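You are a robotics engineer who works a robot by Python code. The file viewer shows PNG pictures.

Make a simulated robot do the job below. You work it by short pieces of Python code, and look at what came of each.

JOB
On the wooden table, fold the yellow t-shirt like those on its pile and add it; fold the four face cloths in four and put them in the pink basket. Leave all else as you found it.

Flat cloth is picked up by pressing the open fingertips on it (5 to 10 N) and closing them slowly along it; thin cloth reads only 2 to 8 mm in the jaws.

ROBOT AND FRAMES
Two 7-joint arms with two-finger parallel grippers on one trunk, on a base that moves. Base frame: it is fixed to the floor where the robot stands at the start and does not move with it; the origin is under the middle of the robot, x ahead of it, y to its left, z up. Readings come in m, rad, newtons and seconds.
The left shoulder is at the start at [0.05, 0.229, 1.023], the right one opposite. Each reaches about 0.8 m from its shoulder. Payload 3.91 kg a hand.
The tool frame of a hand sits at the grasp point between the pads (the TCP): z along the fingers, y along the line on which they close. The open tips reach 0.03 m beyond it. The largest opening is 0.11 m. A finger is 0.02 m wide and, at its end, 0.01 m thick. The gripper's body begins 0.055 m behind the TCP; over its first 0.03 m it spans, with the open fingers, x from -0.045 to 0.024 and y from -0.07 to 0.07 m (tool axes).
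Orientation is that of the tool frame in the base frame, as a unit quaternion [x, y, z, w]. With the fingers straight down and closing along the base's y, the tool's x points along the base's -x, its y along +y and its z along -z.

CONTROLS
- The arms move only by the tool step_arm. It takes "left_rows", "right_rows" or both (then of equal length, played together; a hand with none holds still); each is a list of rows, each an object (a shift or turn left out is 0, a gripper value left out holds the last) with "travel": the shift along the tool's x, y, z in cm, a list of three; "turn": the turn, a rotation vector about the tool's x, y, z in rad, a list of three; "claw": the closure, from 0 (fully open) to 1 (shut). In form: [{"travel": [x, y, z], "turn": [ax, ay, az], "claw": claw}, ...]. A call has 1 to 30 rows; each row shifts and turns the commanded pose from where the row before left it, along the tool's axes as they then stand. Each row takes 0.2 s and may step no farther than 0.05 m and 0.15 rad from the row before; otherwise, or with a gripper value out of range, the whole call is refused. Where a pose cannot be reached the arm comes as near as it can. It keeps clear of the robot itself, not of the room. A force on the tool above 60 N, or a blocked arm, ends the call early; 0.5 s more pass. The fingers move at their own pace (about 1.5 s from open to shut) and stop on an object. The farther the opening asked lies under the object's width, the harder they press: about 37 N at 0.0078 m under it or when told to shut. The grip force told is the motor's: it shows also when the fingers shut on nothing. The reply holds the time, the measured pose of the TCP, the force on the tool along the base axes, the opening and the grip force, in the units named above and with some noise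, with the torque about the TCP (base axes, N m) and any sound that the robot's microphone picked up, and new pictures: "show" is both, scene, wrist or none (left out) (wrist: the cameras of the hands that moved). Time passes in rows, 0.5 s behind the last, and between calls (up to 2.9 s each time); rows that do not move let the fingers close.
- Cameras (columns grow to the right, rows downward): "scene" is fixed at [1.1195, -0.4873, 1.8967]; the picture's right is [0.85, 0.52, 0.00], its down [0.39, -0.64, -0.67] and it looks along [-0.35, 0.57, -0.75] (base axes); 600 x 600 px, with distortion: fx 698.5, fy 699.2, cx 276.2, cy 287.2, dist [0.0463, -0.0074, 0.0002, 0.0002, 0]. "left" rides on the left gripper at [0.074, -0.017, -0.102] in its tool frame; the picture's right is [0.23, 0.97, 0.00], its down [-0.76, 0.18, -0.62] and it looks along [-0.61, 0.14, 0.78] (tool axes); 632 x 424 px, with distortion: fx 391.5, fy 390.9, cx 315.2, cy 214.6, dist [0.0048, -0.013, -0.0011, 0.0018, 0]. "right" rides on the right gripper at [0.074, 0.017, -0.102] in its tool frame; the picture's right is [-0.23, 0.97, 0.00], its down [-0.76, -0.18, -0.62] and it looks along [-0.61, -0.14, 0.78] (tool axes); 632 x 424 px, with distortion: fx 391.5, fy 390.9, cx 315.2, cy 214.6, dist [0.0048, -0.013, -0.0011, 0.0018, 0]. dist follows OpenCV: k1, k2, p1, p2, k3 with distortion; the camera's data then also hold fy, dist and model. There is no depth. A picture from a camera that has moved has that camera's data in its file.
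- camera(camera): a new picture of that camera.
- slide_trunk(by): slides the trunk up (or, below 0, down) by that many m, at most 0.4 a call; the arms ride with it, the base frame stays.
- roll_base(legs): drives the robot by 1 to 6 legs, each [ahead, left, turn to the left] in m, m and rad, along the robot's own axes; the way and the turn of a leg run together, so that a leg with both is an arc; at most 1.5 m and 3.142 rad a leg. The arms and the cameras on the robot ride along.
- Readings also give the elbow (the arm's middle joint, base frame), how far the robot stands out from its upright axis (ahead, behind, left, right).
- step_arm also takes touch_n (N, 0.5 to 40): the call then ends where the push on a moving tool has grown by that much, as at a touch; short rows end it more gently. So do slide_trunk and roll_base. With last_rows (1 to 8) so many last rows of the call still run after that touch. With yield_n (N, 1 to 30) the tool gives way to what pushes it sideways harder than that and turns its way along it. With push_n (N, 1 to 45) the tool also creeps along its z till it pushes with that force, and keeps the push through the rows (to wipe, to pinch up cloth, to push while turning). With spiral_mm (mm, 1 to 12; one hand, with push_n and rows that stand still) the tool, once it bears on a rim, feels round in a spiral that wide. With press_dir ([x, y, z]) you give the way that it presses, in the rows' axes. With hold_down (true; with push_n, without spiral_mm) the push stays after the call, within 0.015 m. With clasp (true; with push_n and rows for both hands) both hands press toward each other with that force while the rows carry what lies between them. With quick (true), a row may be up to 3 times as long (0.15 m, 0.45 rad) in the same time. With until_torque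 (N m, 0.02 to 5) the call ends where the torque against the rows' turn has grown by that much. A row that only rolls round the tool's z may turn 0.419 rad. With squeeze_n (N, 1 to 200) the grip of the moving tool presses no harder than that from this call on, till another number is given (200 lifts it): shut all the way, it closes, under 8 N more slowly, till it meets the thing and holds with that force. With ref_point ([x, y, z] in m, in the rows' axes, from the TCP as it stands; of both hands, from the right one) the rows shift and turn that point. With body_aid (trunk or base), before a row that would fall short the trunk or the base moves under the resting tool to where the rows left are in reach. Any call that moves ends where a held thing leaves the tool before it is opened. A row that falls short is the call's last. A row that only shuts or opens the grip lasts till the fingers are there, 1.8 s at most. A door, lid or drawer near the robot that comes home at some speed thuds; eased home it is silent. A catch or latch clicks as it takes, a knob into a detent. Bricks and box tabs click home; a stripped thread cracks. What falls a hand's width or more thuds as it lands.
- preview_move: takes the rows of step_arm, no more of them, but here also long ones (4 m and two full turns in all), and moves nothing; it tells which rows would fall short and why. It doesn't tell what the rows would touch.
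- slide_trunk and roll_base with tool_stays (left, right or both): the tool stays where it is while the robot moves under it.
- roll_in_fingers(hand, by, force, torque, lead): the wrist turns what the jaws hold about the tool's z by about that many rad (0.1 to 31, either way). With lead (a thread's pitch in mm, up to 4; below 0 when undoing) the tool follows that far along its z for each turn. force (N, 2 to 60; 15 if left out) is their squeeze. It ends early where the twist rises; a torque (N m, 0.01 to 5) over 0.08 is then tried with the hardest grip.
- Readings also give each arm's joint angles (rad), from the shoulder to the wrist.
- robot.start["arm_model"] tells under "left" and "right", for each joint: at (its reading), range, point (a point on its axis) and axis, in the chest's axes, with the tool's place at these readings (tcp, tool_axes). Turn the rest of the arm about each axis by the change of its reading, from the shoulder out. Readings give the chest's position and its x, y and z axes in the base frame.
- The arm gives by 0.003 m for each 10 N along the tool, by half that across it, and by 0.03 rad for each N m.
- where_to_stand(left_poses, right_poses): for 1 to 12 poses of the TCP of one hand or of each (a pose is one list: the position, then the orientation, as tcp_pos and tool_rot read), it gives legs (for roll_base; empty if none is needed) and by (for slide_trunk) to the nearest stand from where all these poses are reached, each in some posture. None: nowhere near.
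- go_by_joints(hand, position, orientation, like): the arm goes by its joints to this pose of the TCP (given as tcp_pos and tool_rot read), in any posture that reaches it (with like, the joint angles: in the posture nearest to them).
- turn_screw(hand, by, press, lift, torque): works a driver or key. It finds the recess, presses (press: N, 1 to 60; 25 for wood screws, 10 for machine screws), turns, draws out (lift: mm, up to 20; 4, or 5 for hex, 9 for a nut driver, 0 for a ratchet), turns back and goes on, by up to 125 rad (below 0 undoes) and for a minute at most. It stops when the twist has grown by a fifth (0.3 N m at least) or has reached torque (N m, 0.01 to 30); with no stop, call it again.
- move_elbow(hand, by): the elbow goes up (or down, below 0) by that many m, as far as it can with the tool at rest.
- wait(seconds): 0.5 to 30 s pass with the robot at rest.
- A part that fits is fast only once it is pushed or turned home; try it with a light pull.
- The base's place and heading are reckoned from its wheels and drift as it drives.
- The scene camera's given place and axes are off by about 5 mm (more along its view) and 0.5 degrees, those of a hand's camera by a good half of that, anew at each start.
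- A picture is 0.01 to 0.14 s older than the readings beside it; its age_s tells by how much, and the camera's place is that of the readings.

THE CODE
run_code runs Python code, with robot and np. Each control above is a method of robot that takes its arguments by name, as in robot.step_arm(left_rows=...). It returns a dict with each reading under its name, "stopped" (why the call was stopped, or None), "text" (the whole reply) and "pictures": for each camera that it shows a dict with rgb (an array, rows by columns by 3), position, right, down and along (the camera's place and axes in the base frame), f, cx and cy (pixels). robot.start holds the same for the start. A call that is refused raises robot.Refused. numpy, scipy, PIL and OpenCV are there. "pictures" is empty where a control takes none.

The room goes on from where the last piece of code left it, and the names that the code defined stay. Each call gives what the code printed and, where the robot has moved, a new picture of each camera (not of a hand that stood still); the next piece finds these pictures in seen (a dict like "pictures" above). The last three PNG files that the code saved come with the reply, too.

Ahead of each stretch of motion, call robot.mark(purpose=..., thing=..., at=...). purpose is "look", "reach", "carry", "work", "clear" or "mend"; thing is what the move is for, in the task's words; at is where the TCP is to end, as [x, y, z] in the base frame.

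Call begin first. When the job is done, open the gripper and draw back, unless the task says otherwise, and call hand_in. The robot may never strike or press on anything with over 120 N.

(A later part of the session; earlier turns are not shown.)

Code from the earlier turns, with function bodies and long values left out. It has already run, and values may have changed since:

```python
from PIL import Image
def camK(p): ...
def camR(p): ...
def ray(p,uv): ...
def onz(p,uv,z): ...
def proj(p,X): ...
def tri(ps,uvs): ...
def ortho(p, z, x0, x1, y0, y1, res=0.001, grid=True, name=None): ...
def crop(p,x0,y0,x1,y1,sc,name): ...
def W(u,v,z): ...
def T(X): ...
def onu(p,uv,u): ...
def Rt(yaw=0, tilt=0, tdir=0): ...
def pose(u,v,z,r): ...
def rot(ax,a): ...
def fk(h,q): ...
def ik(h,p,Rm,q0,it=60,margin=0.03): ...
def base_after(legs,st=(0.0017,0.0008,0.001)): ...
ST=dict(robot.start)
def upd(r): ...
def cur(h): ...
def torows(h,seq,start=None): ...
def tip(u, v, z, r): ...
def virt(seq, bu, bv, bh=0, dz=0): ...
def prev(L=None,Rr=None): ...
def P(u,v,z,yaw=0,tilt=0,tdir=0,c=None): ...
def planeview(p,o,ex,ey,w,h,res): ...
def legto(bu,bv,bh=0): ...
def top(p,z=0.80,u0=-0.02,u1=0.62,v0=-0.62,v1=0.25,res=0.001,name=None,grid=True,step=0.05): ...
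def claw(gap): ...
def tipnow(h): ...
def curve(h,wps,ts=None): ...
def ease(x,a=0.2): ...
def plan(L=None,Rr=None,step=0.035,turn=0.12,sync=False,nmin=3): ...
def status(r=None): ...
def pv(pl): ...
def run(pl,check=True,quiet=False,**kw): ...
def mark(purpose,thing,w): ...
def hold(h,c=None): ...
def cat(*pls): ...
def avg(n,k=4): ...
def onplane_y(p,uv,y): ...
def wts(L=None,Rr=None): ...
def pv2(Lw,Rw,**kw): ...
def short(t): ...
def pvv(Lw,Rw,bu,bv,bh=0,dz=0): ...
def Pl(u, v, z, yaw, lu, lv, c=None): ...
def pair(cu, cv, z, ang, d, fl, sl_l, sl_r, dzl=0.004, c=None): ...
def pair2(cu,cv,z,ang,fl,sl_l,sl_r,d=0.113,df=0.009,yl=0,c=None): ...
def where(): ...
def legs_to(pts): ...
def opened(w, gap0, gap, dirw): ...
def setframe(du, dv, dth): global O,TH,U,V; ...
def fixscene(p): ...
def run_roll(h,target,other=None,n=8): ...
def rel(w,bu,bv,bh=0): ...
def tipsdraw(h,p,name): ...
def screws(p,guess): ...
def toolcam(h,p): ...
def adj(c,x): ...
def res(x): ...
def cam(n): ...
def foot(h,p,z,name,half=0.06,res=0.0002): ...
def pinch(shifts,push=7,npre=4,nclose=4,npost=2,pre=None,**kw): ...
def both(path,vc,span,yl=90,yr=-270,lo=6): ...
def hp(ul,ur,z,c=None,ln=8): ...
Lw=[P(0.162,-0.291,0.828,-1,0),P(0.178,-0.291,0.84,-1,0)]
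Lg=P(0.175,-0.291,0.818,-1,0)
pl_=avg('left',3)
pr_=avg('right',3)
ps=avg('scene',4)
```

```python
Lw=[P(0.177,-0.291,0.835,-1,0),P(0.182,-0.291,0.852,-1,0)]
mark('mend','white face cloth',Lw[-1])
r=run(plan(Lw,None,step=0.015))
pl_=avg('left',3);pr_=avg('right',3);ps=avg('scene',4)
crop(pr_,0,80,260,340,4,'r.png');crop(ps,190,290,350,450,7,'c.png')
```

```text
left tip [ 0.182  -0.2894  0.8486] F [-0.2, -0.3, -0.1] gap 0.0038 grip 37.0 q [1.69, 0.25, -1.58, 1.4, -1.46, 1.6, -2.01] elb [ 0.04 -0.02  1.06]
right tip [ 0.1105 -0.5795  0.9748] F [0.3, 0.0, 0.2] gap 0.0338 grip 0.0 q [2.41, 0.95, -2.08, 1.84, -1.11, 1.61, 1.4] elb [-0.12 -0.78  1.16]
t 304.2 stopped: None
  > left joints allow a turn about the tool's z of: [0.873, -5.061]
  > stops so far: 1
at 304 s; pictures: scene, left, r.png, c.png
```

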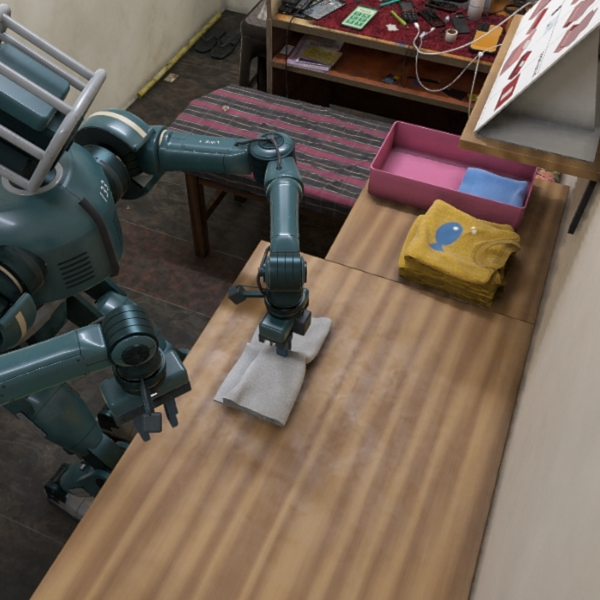

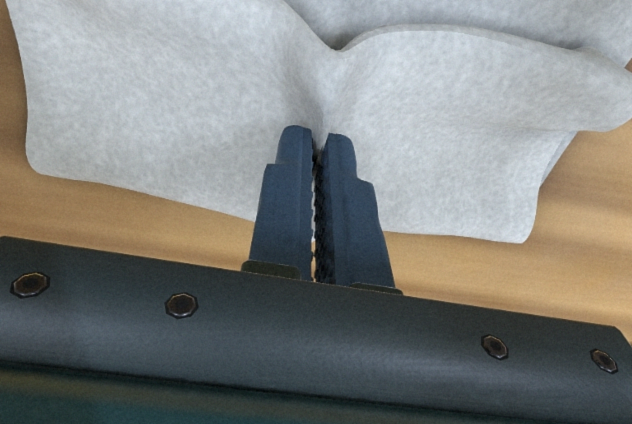

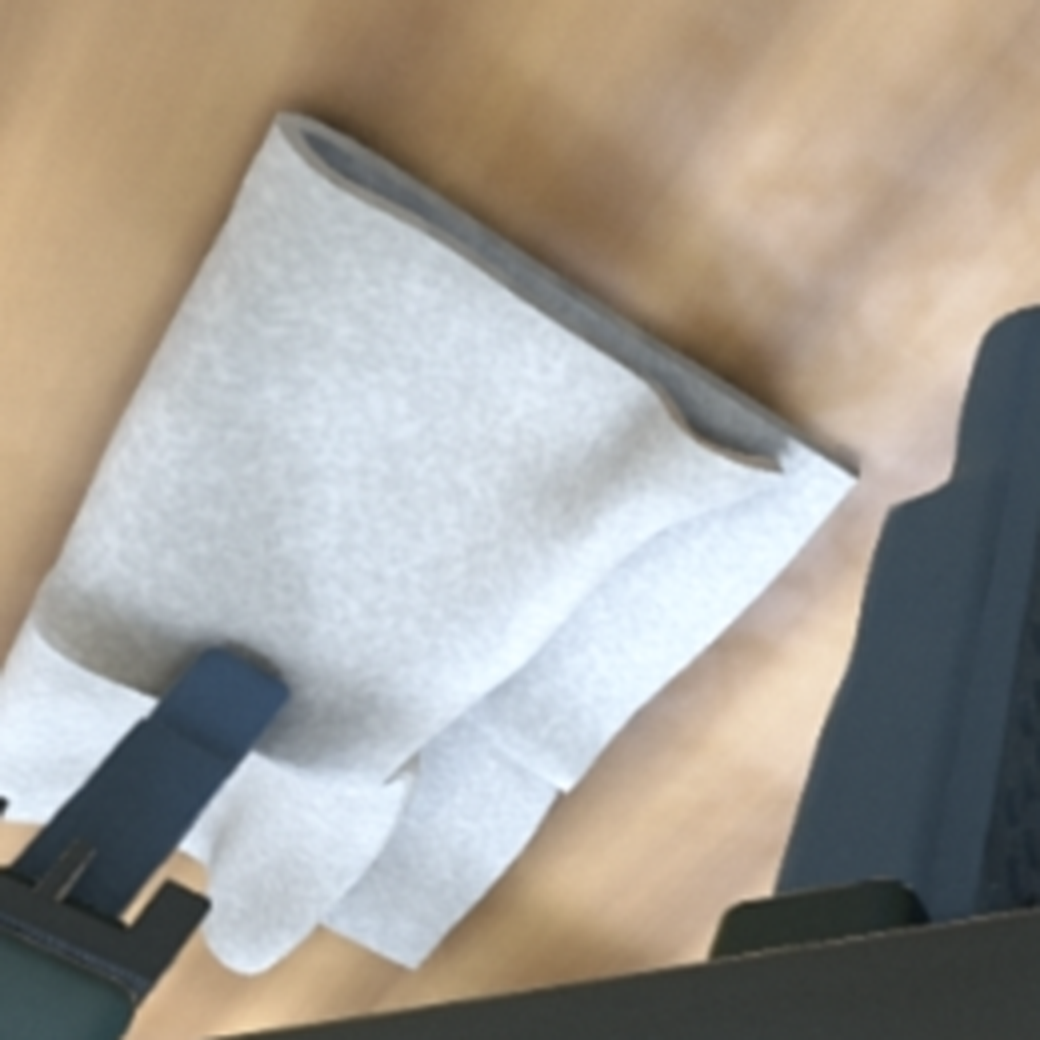

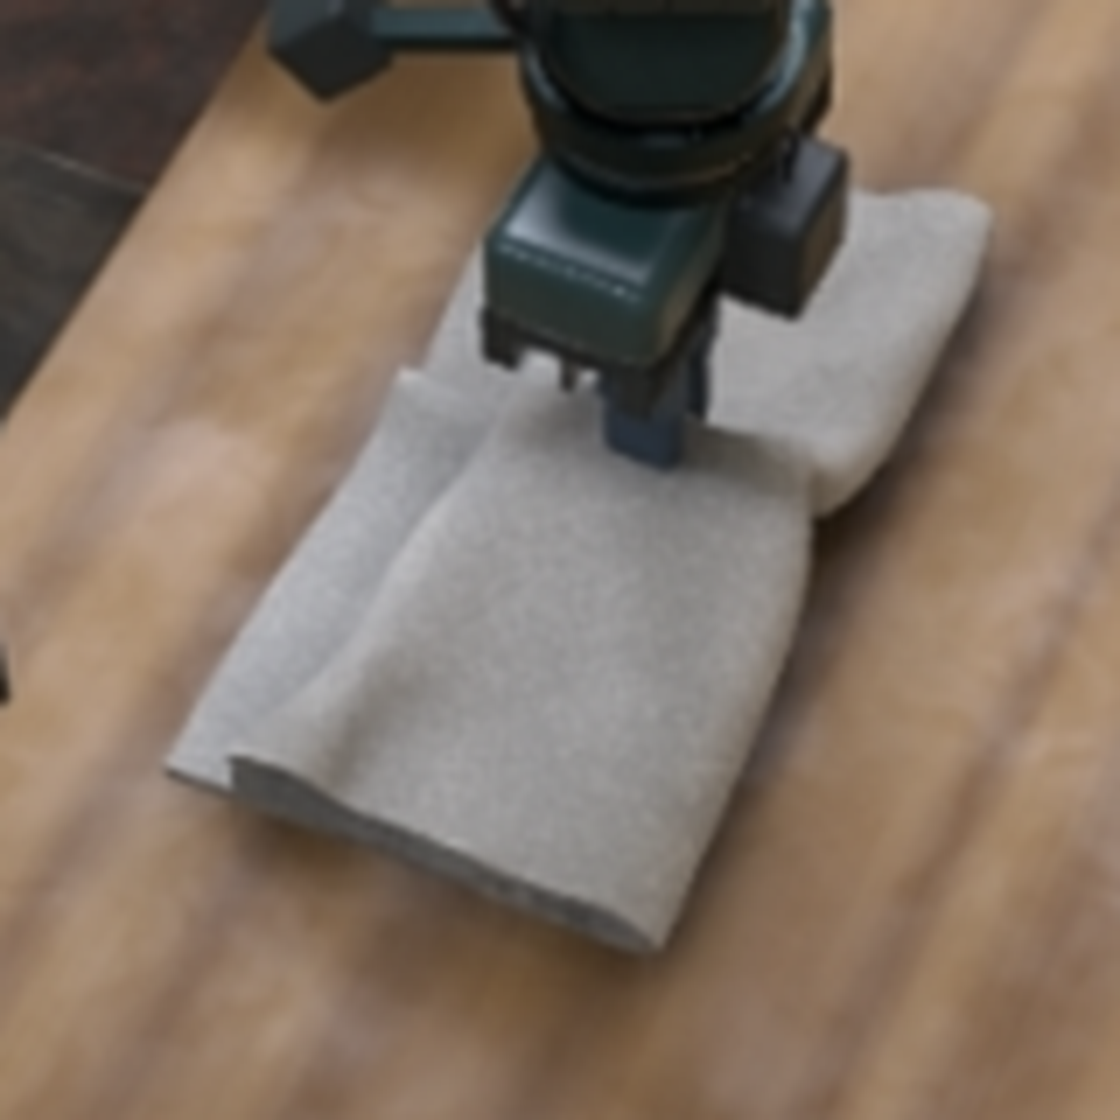

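```python
a=P(0.166,-0.291,0.847,-1,0);o=P(0.166,-0.291,0.849,-1,0,0,claw(0.055));o2=P(0.168,-0.291,0.868,-1,0,0,claw(0.055))
run(plan([a],None,step=0.01),quiet=True)
r=run({'left':[o,o,o,o,o2]})
pl_=avg('left',3);pr_=avg('right',3);ps=avg('scene',4)
crop(pr_,0,80,260,340,4,'r.png');crop(ps,190,290,350,450,7,'c.png')
```

```text
left tip [ 0.168  -0.291   0.8679] F [-0.1, -0.2, 0.1] gap 0.0547 grip 0.1 q [1.72, 0.26, -1.56, 1.45, -1.44, 1.64, -1.96] elb [ 0.04 -0.02  1.07]
right tip [ 0.1105 -0.5795  0.9746] F [0.1, 0.0, 0.1] gap 0.0338 grip 0.0 q [2.41, 0.95, -2.08, 1.84, -1.11, 1.61, 1.4] elb [-0.12 -0.78  1.16]
t 306.8 stopped: None
  > left joints allow a turn about the tool's z of: [1.047, -5.061]
  > stops so far: 1
at 307 s; pictures: scene, left, r.png, c.png
```

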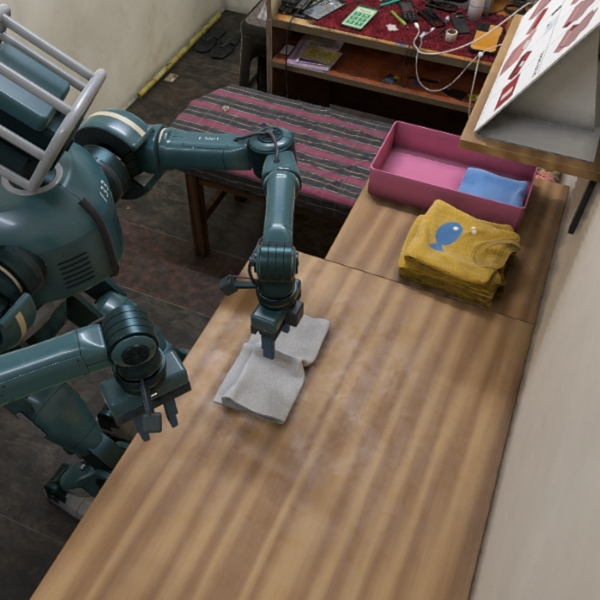

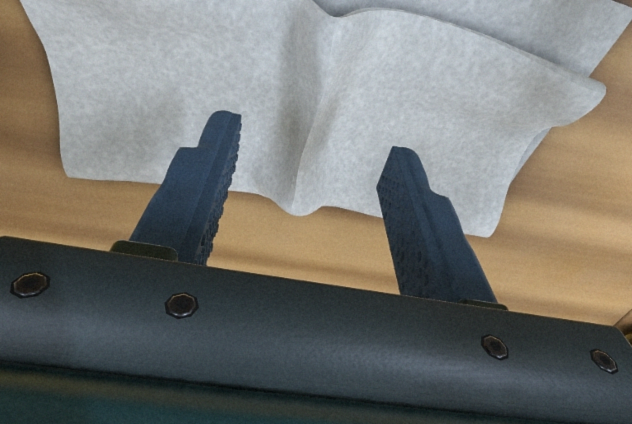

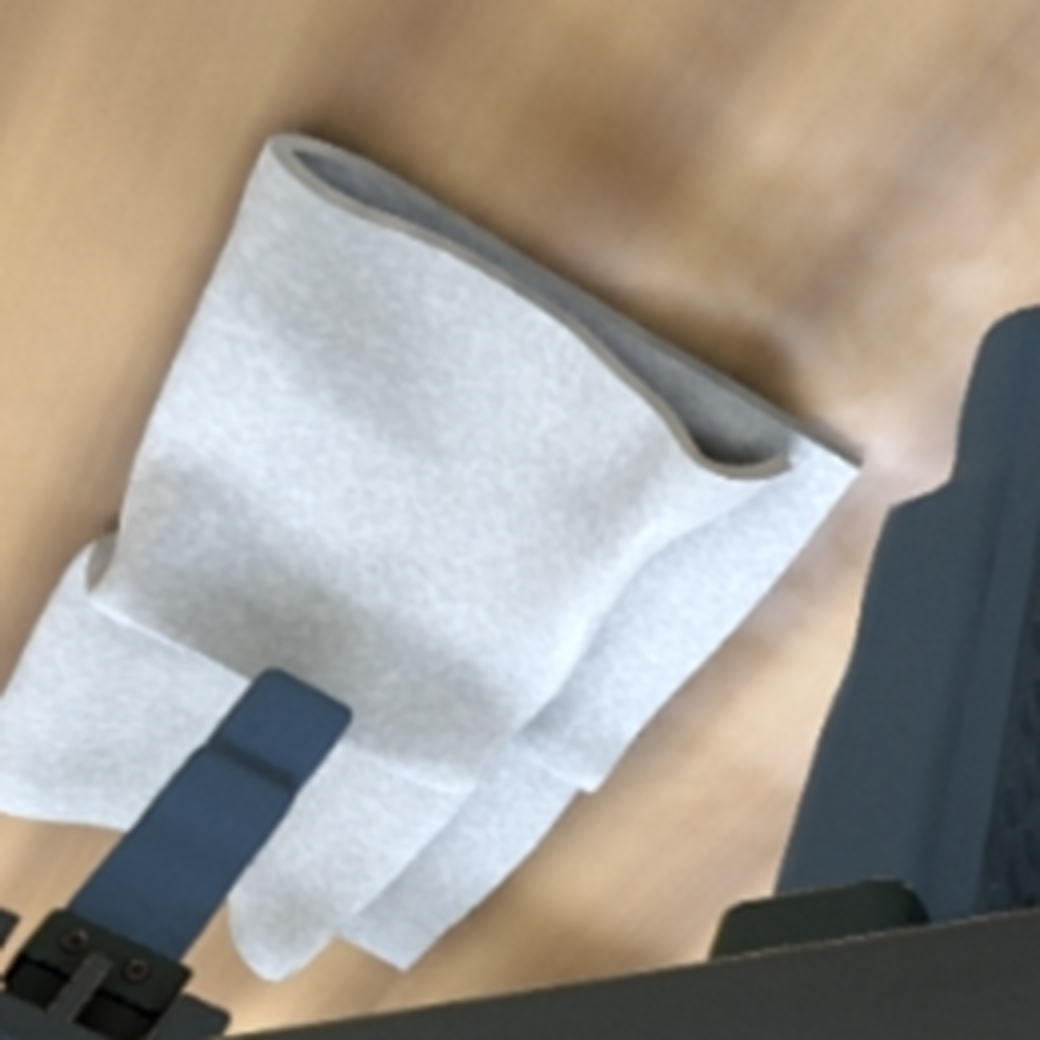

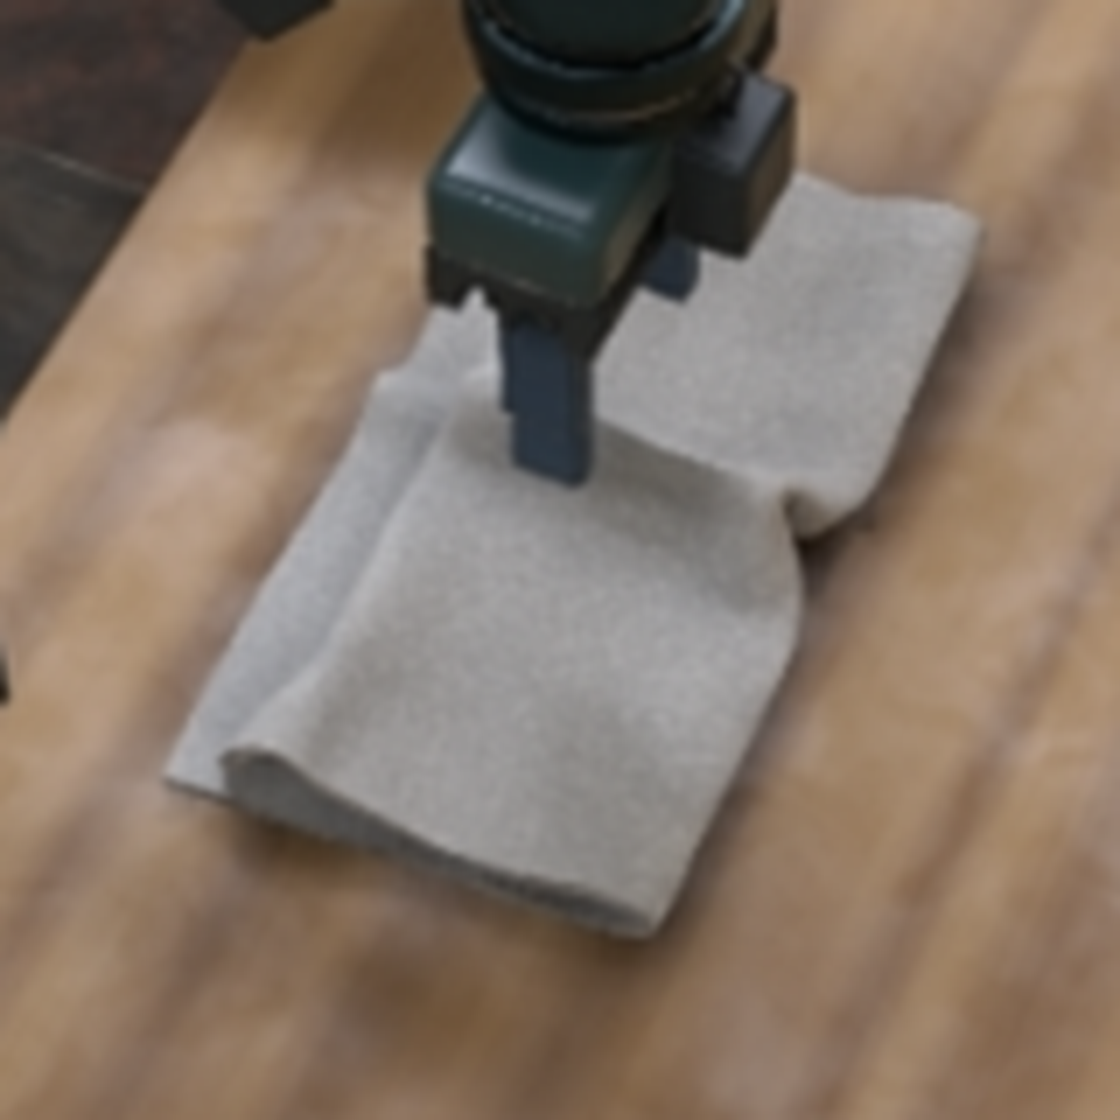

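```python
print([np.round(T(x),3) for x in onz(pl_,[(330,18),(312,120),(299,210)],0.835)])
X,e=tri([ps,pr_],[(190+380/7,290+375/7),(593/4,80+792/4)]);print('lower ridge front',T(X),e)
top(pl_,z=0.815,u0=0.08,u1=0.28,v0=-0.45,v1=-0.13,res=0.0004,name='l.png',step=0.02)
Lg=P(0.168,-0.291,0.820,-1,0,0,claw(0.042))
mark('reach','white face cloth',Lg)
run(plan([P(0.168,-0.291,0.845,-1,0,0,claw(0.042)),Lg],None,step=0.018),quiet=True)
r=pinch({'left':(0,0)},push=8,npre=4,nclose=6,npost=3)
```

```text
[array([ 0.126, -0.294,  0.835]), array([ 0.169, -0.292,  0.835]), array([ 0.221, -0.288,  0.835])]
lower ridge front [ 0.10315231 -0.30541939  0.84036566] [array([0.4, 0.3]), array([0.4, 0.8])]
left tip [ 0.1676 -0.2917  0.8116] F [0.9, -0.5, 8.6] gap 0.0083 grip 27.9 q [1.63, 0.26, -1.61, 1.48, -1.52, 1.54, -1.95] elb [ 0.04 -0.02  1.04]
right tip [ 0.1101 -0.5796  0.9749] F [0.2, -0.2, 0.3] gap 0.0338 grip 0.1 q [2.41, 0.95, -2.08, 1.84, -1.11, 1.61, 1.4] elb [-0.12 -0.78  1.16]
t 311.6 stopped: None
  > left joints allow a turn about the tool's z of: [1.047, -4.887]
  > stops so far: 1
at 312 s; pictures: scene, left, l.png
```

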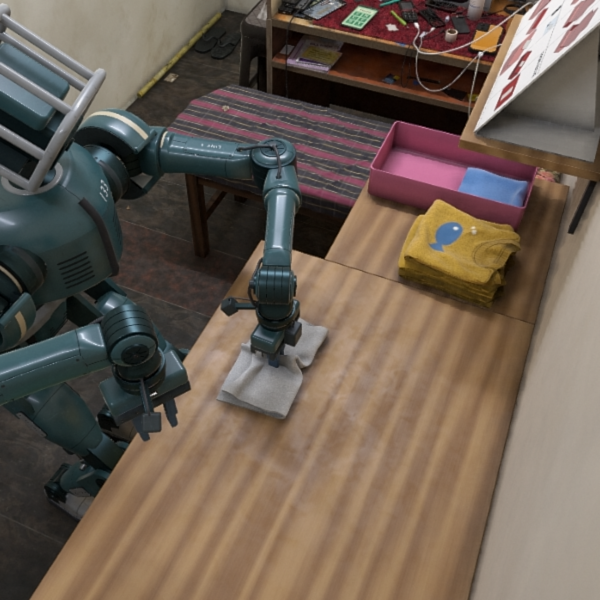

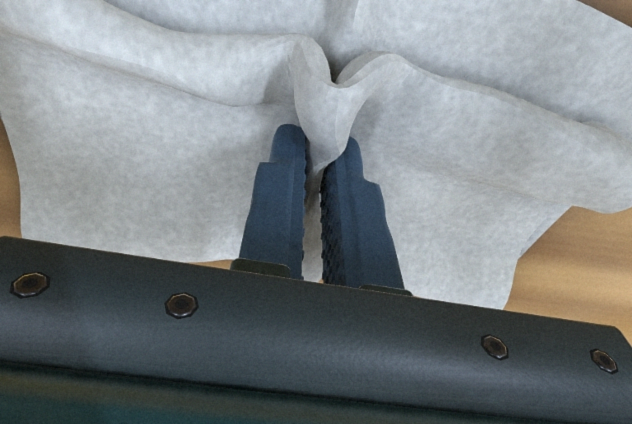

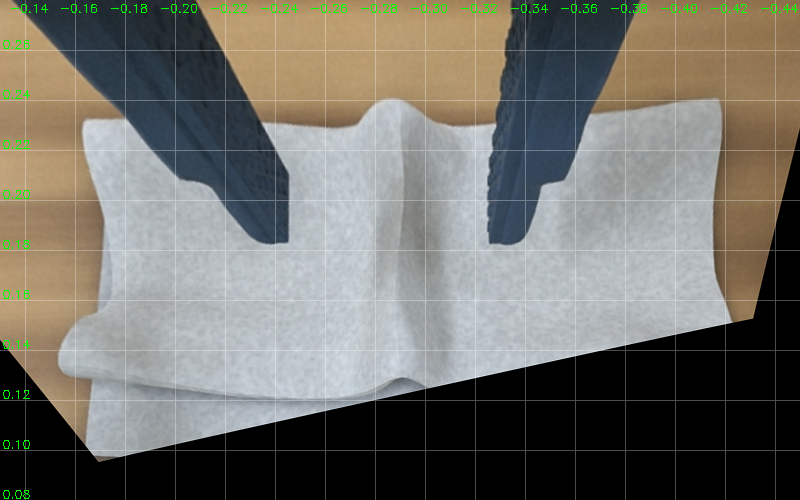

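```python
Lw=[P(0.168,-0.291,0.89,-1,0),P(0.166,-0.286,0.96,8,0),P(0.15,-0.24,1.0,50,3),P(0.13,-0.18,1.01,85,5)]
mark('work','white face cloth',Lw[-1])
r=run(plan(Lw,None,step=0.024,turn=0.12))
ps=avg('scene',3);crop(ps,170,170,330,370,6,'c.png')
Image.fromarray(cam('right')['rgb']).save('r.png')
```

```text
left tip [ 0.1313 -0.1803  1.0066] F [0.0, -0.5, -0.3] gap 0.0077 grip 29.5 q [2.11, 0.59, -1.62, 1.68, -1.17, 1.73, -0.55] elb [-0.03  0.08  1.16]
right tip [ 0.1105 -0.5795  0.9747] F [0.3, 0.0, 0.2] gap 0.0338 grip 0.1 q [2.41, 0.95, -2.08, 1.84, -1.11, 1.61, 1.4] elb [-0.12 -0.78  1.16]
t 318.1 stopped: None
  > left joints allow a turn about the tool's z of: [2.443, -4.014]
  > stops so far: 1
at 319 s; pictures: scene, left, c.png, r.png
```

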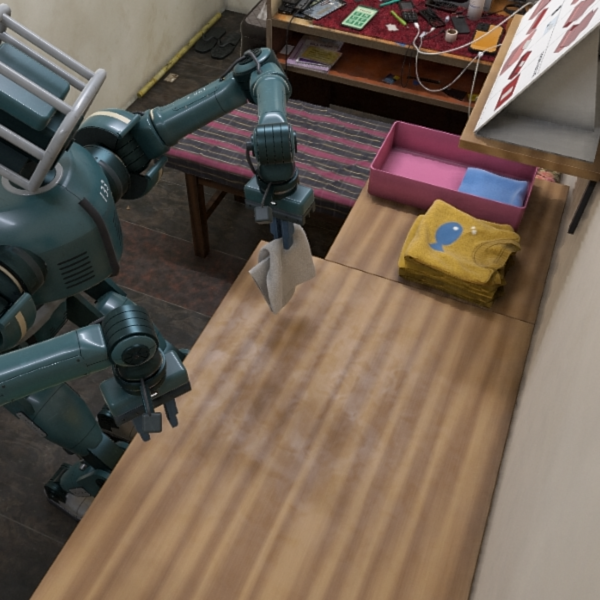

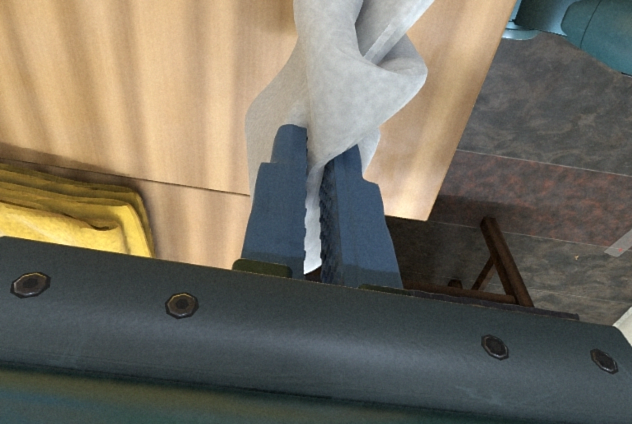

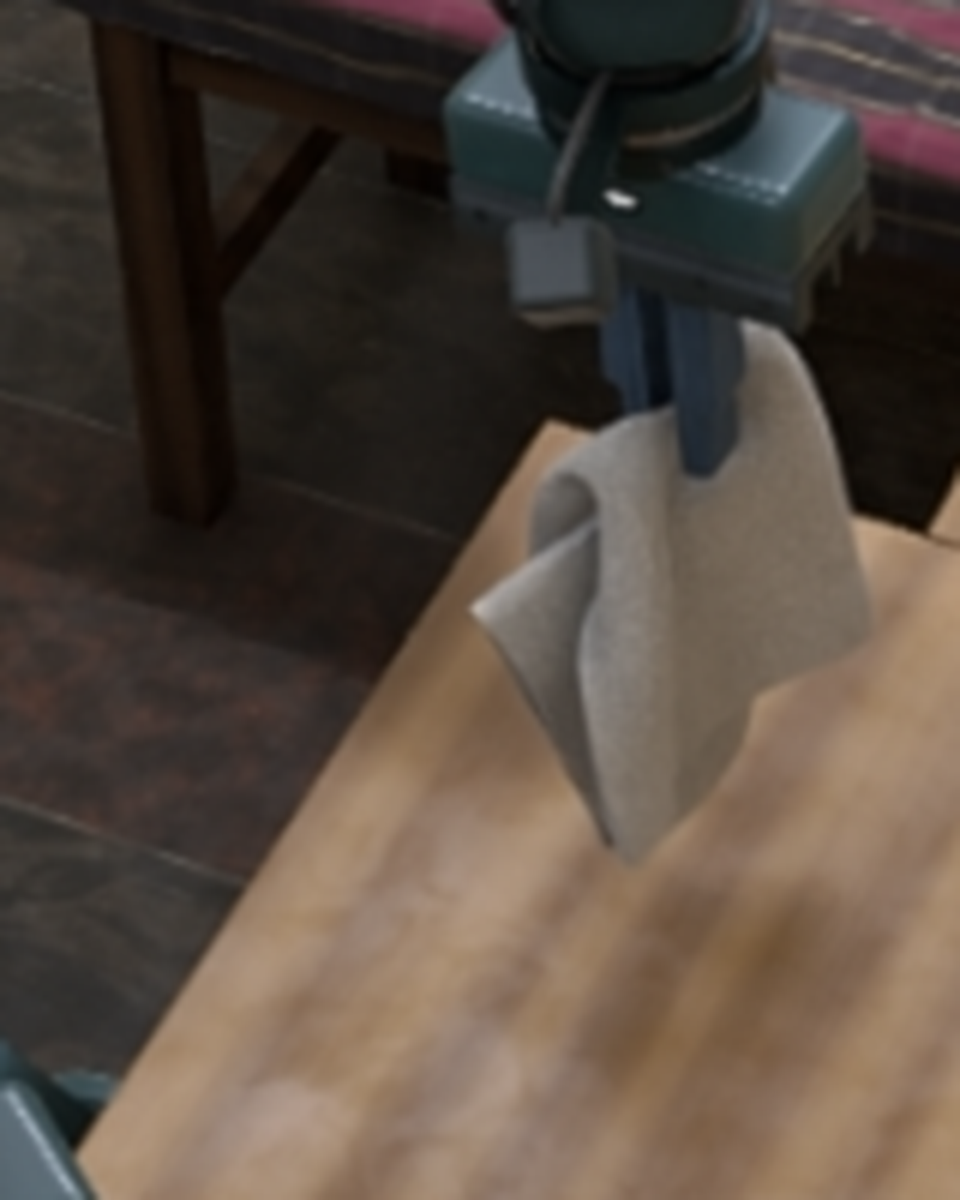

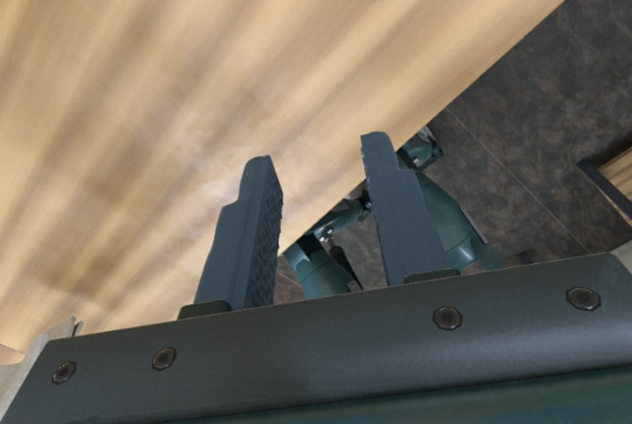

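```python
Lb=[P(0.08,0.2,1.0,90,8),P(0.09,0.33,0.98,91,8),P(0.10,0.33,0.95,91,8),P(0.18,0.33,0.94,91,6),P(0.26,0.331,0.905,91,3),P(0.315,0.332,0.85,91,0),P(0.325,0.332,0.832,91,8,180)]
for st in [(-0.295,-0.12,-17),(-0.30,-0.09,-15)]: print(st,short(pvv(Lb,None,*st)))
mark('carry','white face cloth',Lb[-1])
r=upd(robot.roll_base(legs=legs_to([(-0.30,-0.10,-16)])));print(where(),r['stopped'],tipnow('left'))
assert r['stopped'] is None
r=run(plan([P(0.10,0.1,1.01,88,7),P(0.09,0.28,1.0,91,8),P(0.09,0.328,0.975,91,8)],None,step=0.035))
pl_=avg('left',2);top(pl_,z=0.884,u0=0.05,u1=0.6,v0=0.2,v1=0.55,res=0.0006,name='l.png',step=0.05)
```

```text
(-0.295, -0.12, -17) left : row 1, 2, 3, 4, 5 (row 1: joint 1, 6 at its end (1 is at the shoulder); short by 0.053 m and 0.052 rad; another posture of the arm reaches the
(-0.3, -0.09, -15) left : row 1, 2, 3, 4 (row 1: joint 1, 6 at its end (1 is at the shoulder); short by 0.006 m and 0.0 rad; another posture of the arm reaches the last
(array([-0.299, -0.11 ]), -15.9) None [ 0.16146833 -0.10834211  1.00661165]
Traceback (most recent call last):
  File "code132", line 6, in <module>
    r=run(plan([P(0.10,0.1,1.01,88,7),P(0.09,0.28,1.0,91,8),P(0.09,0.328,0.975,91,8)],None,step=0.035))
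  File "code12", line 53, in run
    if 'every row is in reach' not in t: raise RuntimeError(t)
                                         ^^^^^^^^^^^^^^^^^^^^^
RuntimeError: left hand would fall short: row 11, 12, 13, 14, 15, 16, 17 (row 11: joint 1, 6 at its end (1 is at the shoulder); short by 0.02 m and 0.0 rad; another posture of the arm reaches the last pose; with body_aid the robot looks for a place from which the rows are in reach)
at 322 s; pictures: scene, right, left
```

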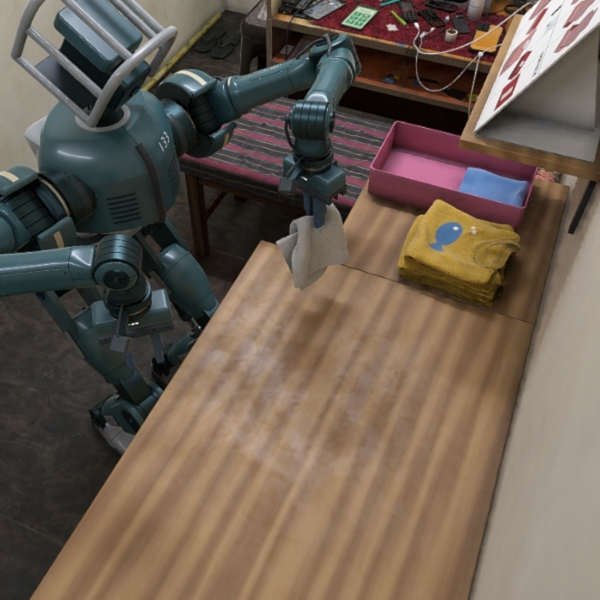

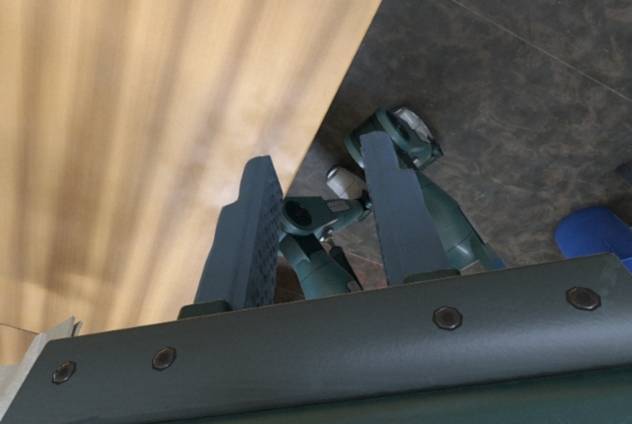

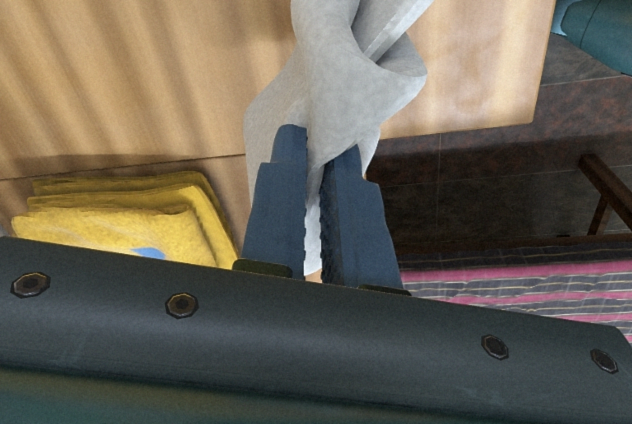

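```python
Lw=[P(0.11,0.08,0.98,88,13),P(0.095,0.26,0.96,91,16),P(0.10,0.328,0.95,91,15)]
Lb=[P(0.18,0.33,0.935,91,11),P(0.26,0.331,0.90,91,5),P(0.315,0.332,0.85,91,0),P(0.325,0.332,0.832,91,8,180)]
print(prev(Lw+Lb))
r=run(plan(Lw,None,step=0.035))
pl_=avg('left',2);top(pl_,z=0.884,u0=0.05,u1=0.6,v0=0.2,v1=0.55,res=0.0006,name='l.png',step=0.05)
```

```text
every row is in reach
left tip [0.1005 0.3291 0.9496] F [-0.2, 0.0, -0.4] gap 0.0075 grip 28.6 q [1.96, 1.94, -1.33, 2.03, -1.52, 1.93, -1.21] elb [-0.19  0.41  0.99]
right tip [ 0.0295 -0.4861  0.9755] F [0.3, -0.1, 0.4] gap 0.0338 grip 0.0 q [2.41, 0.95, -2.08, 1.84, -1.11, 1.61, 1.4] elb [-0.25 -0.61  1.16]
t 326.4 stopped: None
  > left joints allow a turn about the tool's z of: [1.745, -4.189]
  > stops so far: 1
at 327 s; pictures: scene, left, l.png
```

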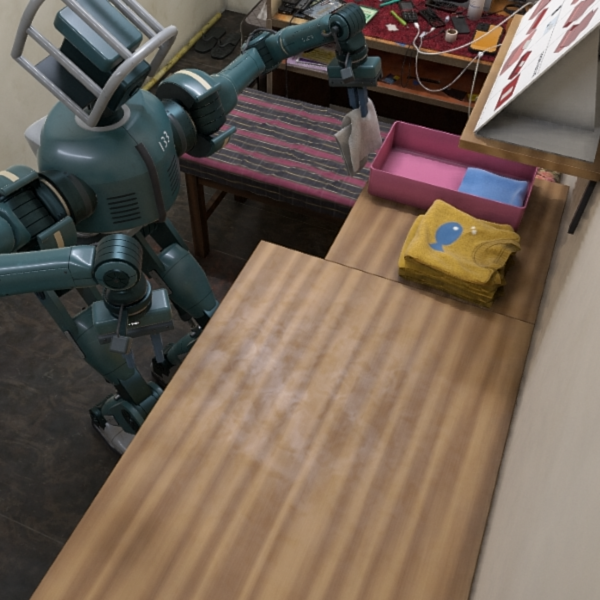

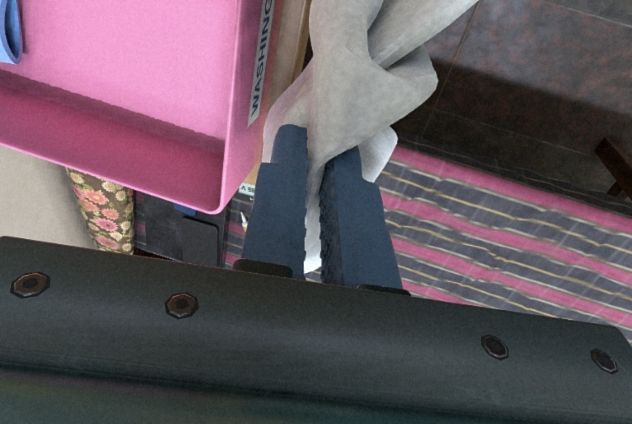

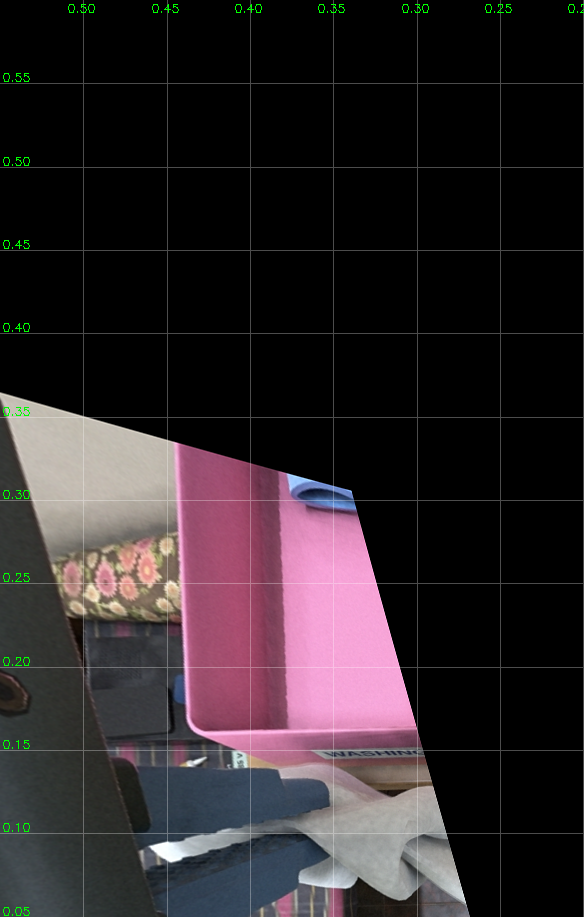

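```python
Lb=[P(0.18,0.339,0.935,92,11),P(0.26,0.341,0.90,92,5),P(0.308,0.343,0.855,92,0),P(0.32,0.343,0.834,92,8,180)]
mark('carry','white face cloth',Lb[-1])
r=run(plan(Lb,None,step=0.022))
ps=avg('scene',4);crop(ps,360,110,510,215,8,'c.png')
```

```text
left tip [0.3214 0.3425 0.8341] F [-0.2, -0.3, 0.1] gap 0.0074 grip 28.7 q [1.61, 1.03, -1.48, 0.64, -1.66, 1.78, -1.63] elb [0.05 0.29 1.03]
right tip [ 0.0296 -0.4863  0.9752] F [0.4, -0.3, 0.3] gap 0.0338 grip 0.1 q [2.41, 0.95, -2.08, 1.84, -1.11, 1.62, 1.4] elb [-0.25 -0.61  1.16]
t 330.4 stopped: None
  > left joints allow a turn about the tool's z of: [1.222, -4.538]
  > stops so far: 1
at 330 s; pictures: scene, left, c.png
```

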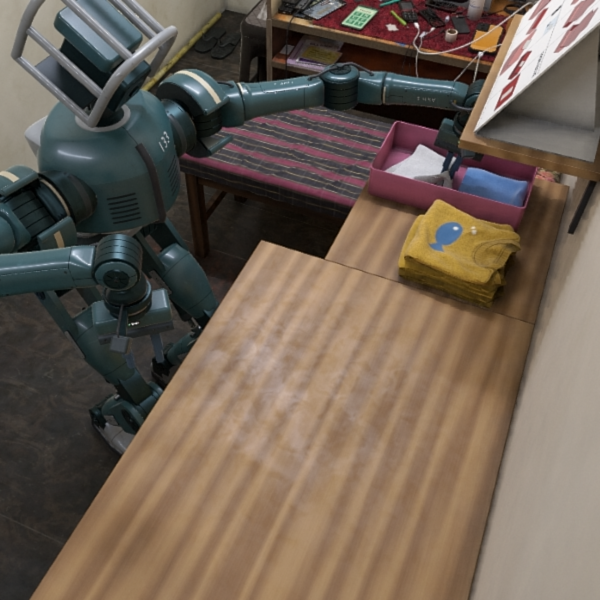

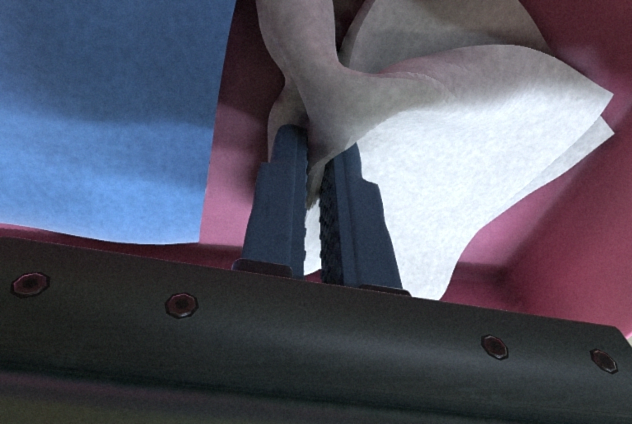

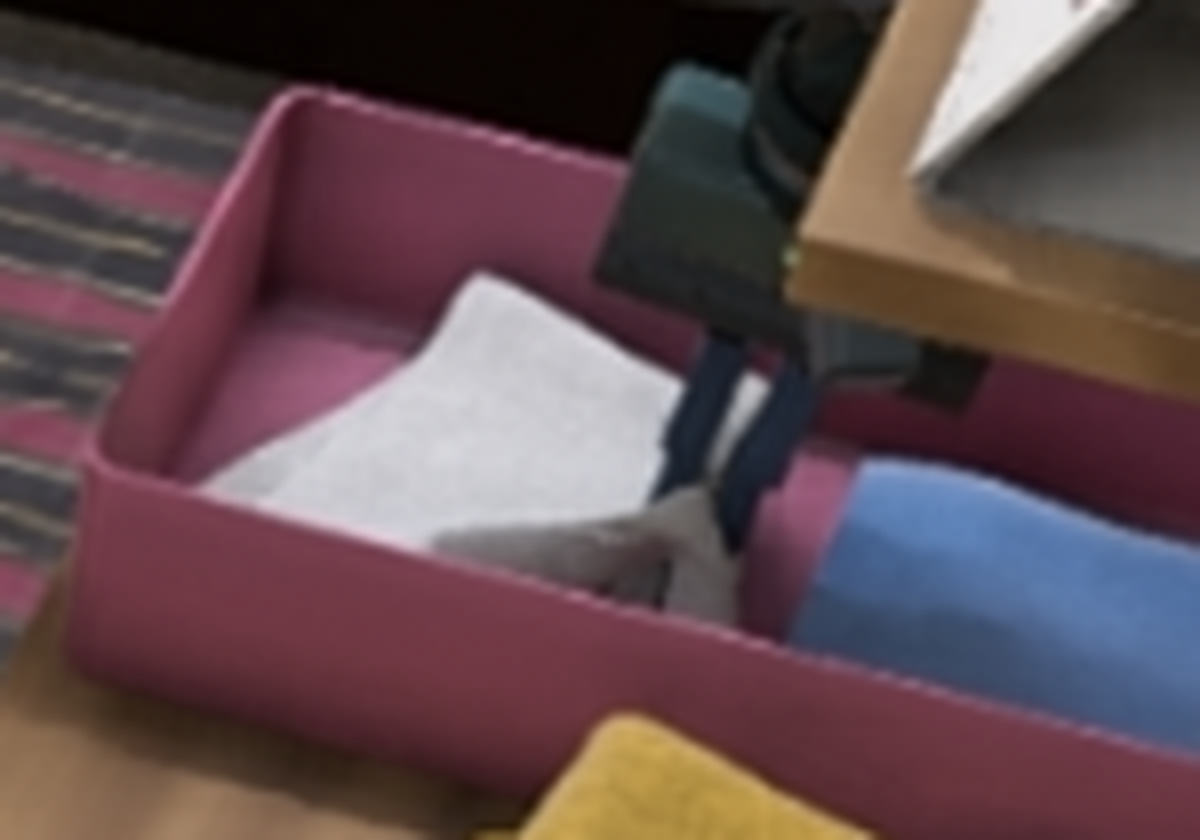

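```python
pl_=avg('left',3);im=dict(pl_);im['rgb']=np.clip((pl_['rgb']/255.)**0.7*255,0,255).astype(np.uint8)
Image.fromarray(im['rgb']).resize((1264,848),Image.LANCZOS).save('l2.png')
top(im,z=0.825,u0=0.14,u1=0.42,v0=0.22,v1=0.47,res=0.0003,name='l.png',step=0.02)
top(ps,z=0.825,u0=0.14,u1=0.42,v0=0.22,v1=0.47,res=0.0003,name='top.png',step=0.02)
```

```text
at 330 s; pictures: l2.png, l.png, top.png
```

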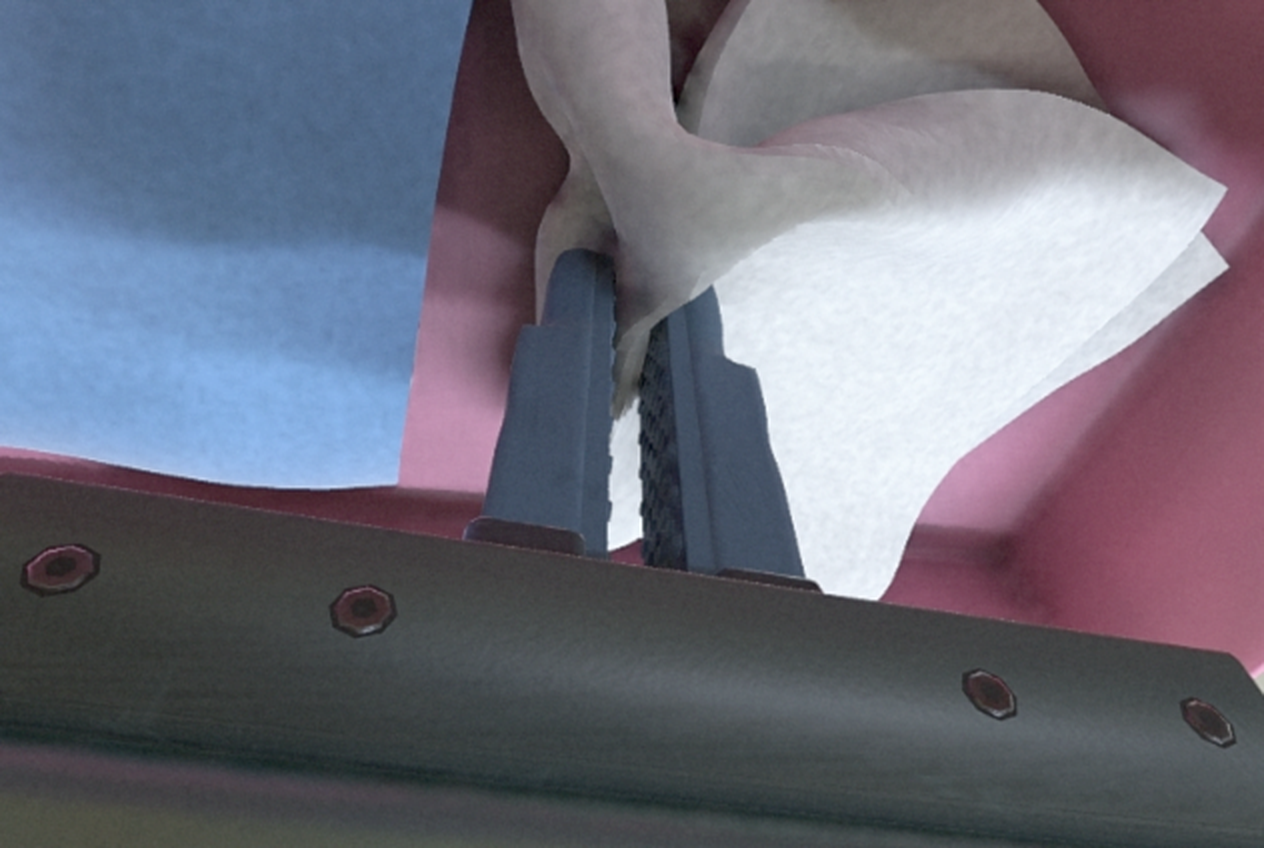

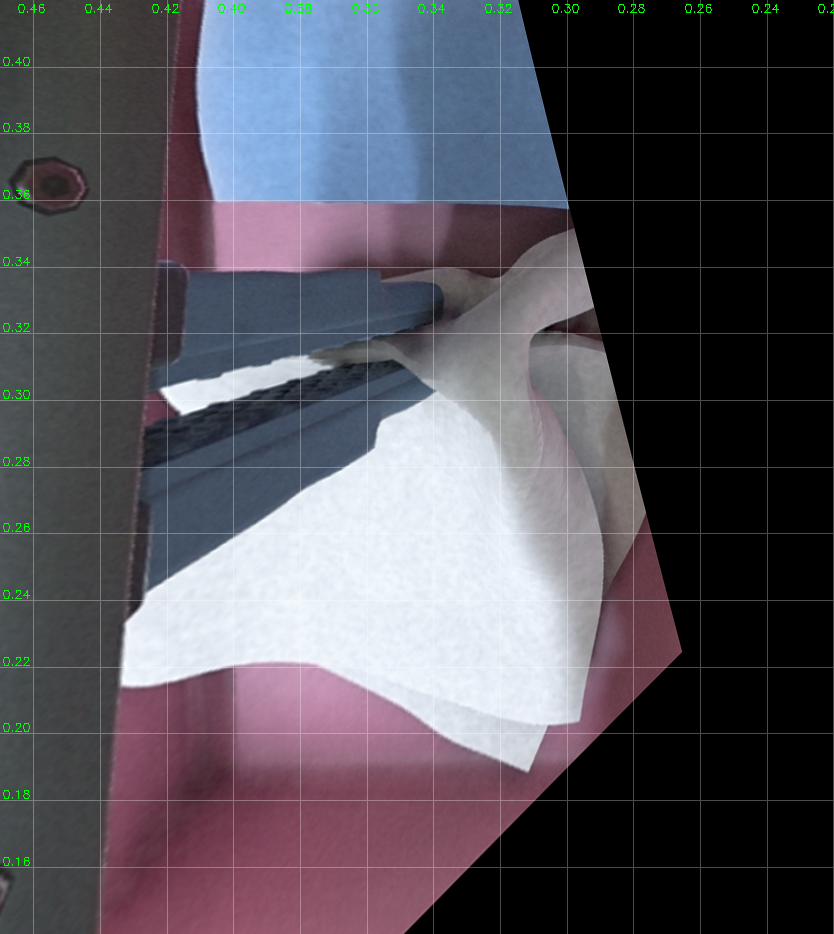

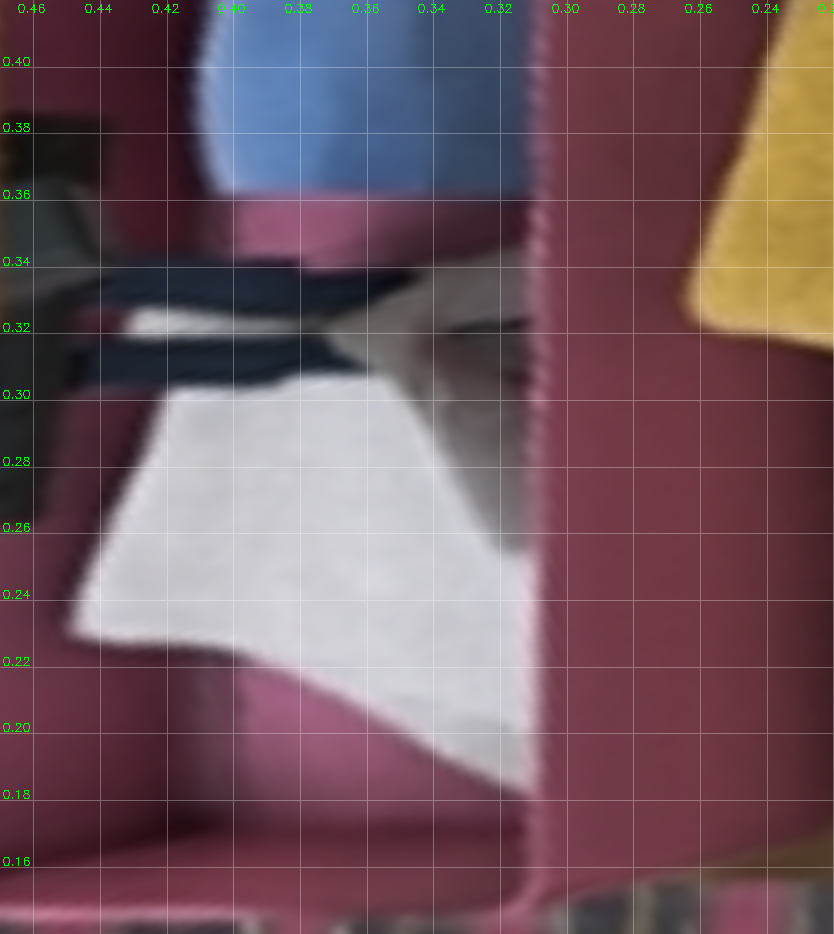

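```python
o=P(0.324,0.343,0.834,92,8,180,claw(0.028))
Lw=[P(0.324,0.343,0.87,92,2,180),P(0.30,0.343,0.93,92,10),P(0.275,0.345,0.97,92,14,0,claw(0.04))]
mark('clear','white face cloth',Lw[-1])
run({'left':[o,o,o]},quiet=True)
r=run(plan(Lw,None,step=0.03))
ps=avg('scene',4);crop(ps,360,110,510,215,8,'c.png')
pl_=avg('left',2);Image.fromarray(pl_['rgb']).resize((1264,848),Image.LANCZOS).save('l.png')
```

```text
left tip [0.2755 0.3458 0.97  ] F [0.0, 0.0, -0.1] gap 0.0405 grip 0.2 q [1.83, 1.42, -1.32, 1.32, -1.7, 1.83, -1.38] elb [-0.04  0.37  1.04]
right tip [ 0.0294 -0.4862  0.9753] F [0.5, -0.1, 0.3] gap 0.0338 grip 0.1 q [2.41, 0.95, -2.08, 1.84, -1.11, 1.62, 1.4] elb [-0.25 -0.61  1.16]
t 333.0 stopped: None
  > left joints allow a turn about the tool's z of: [1.571, -4.363]
  > stops so far: 1
at 333 s; pictures: scene, left, c.png, l.png
```

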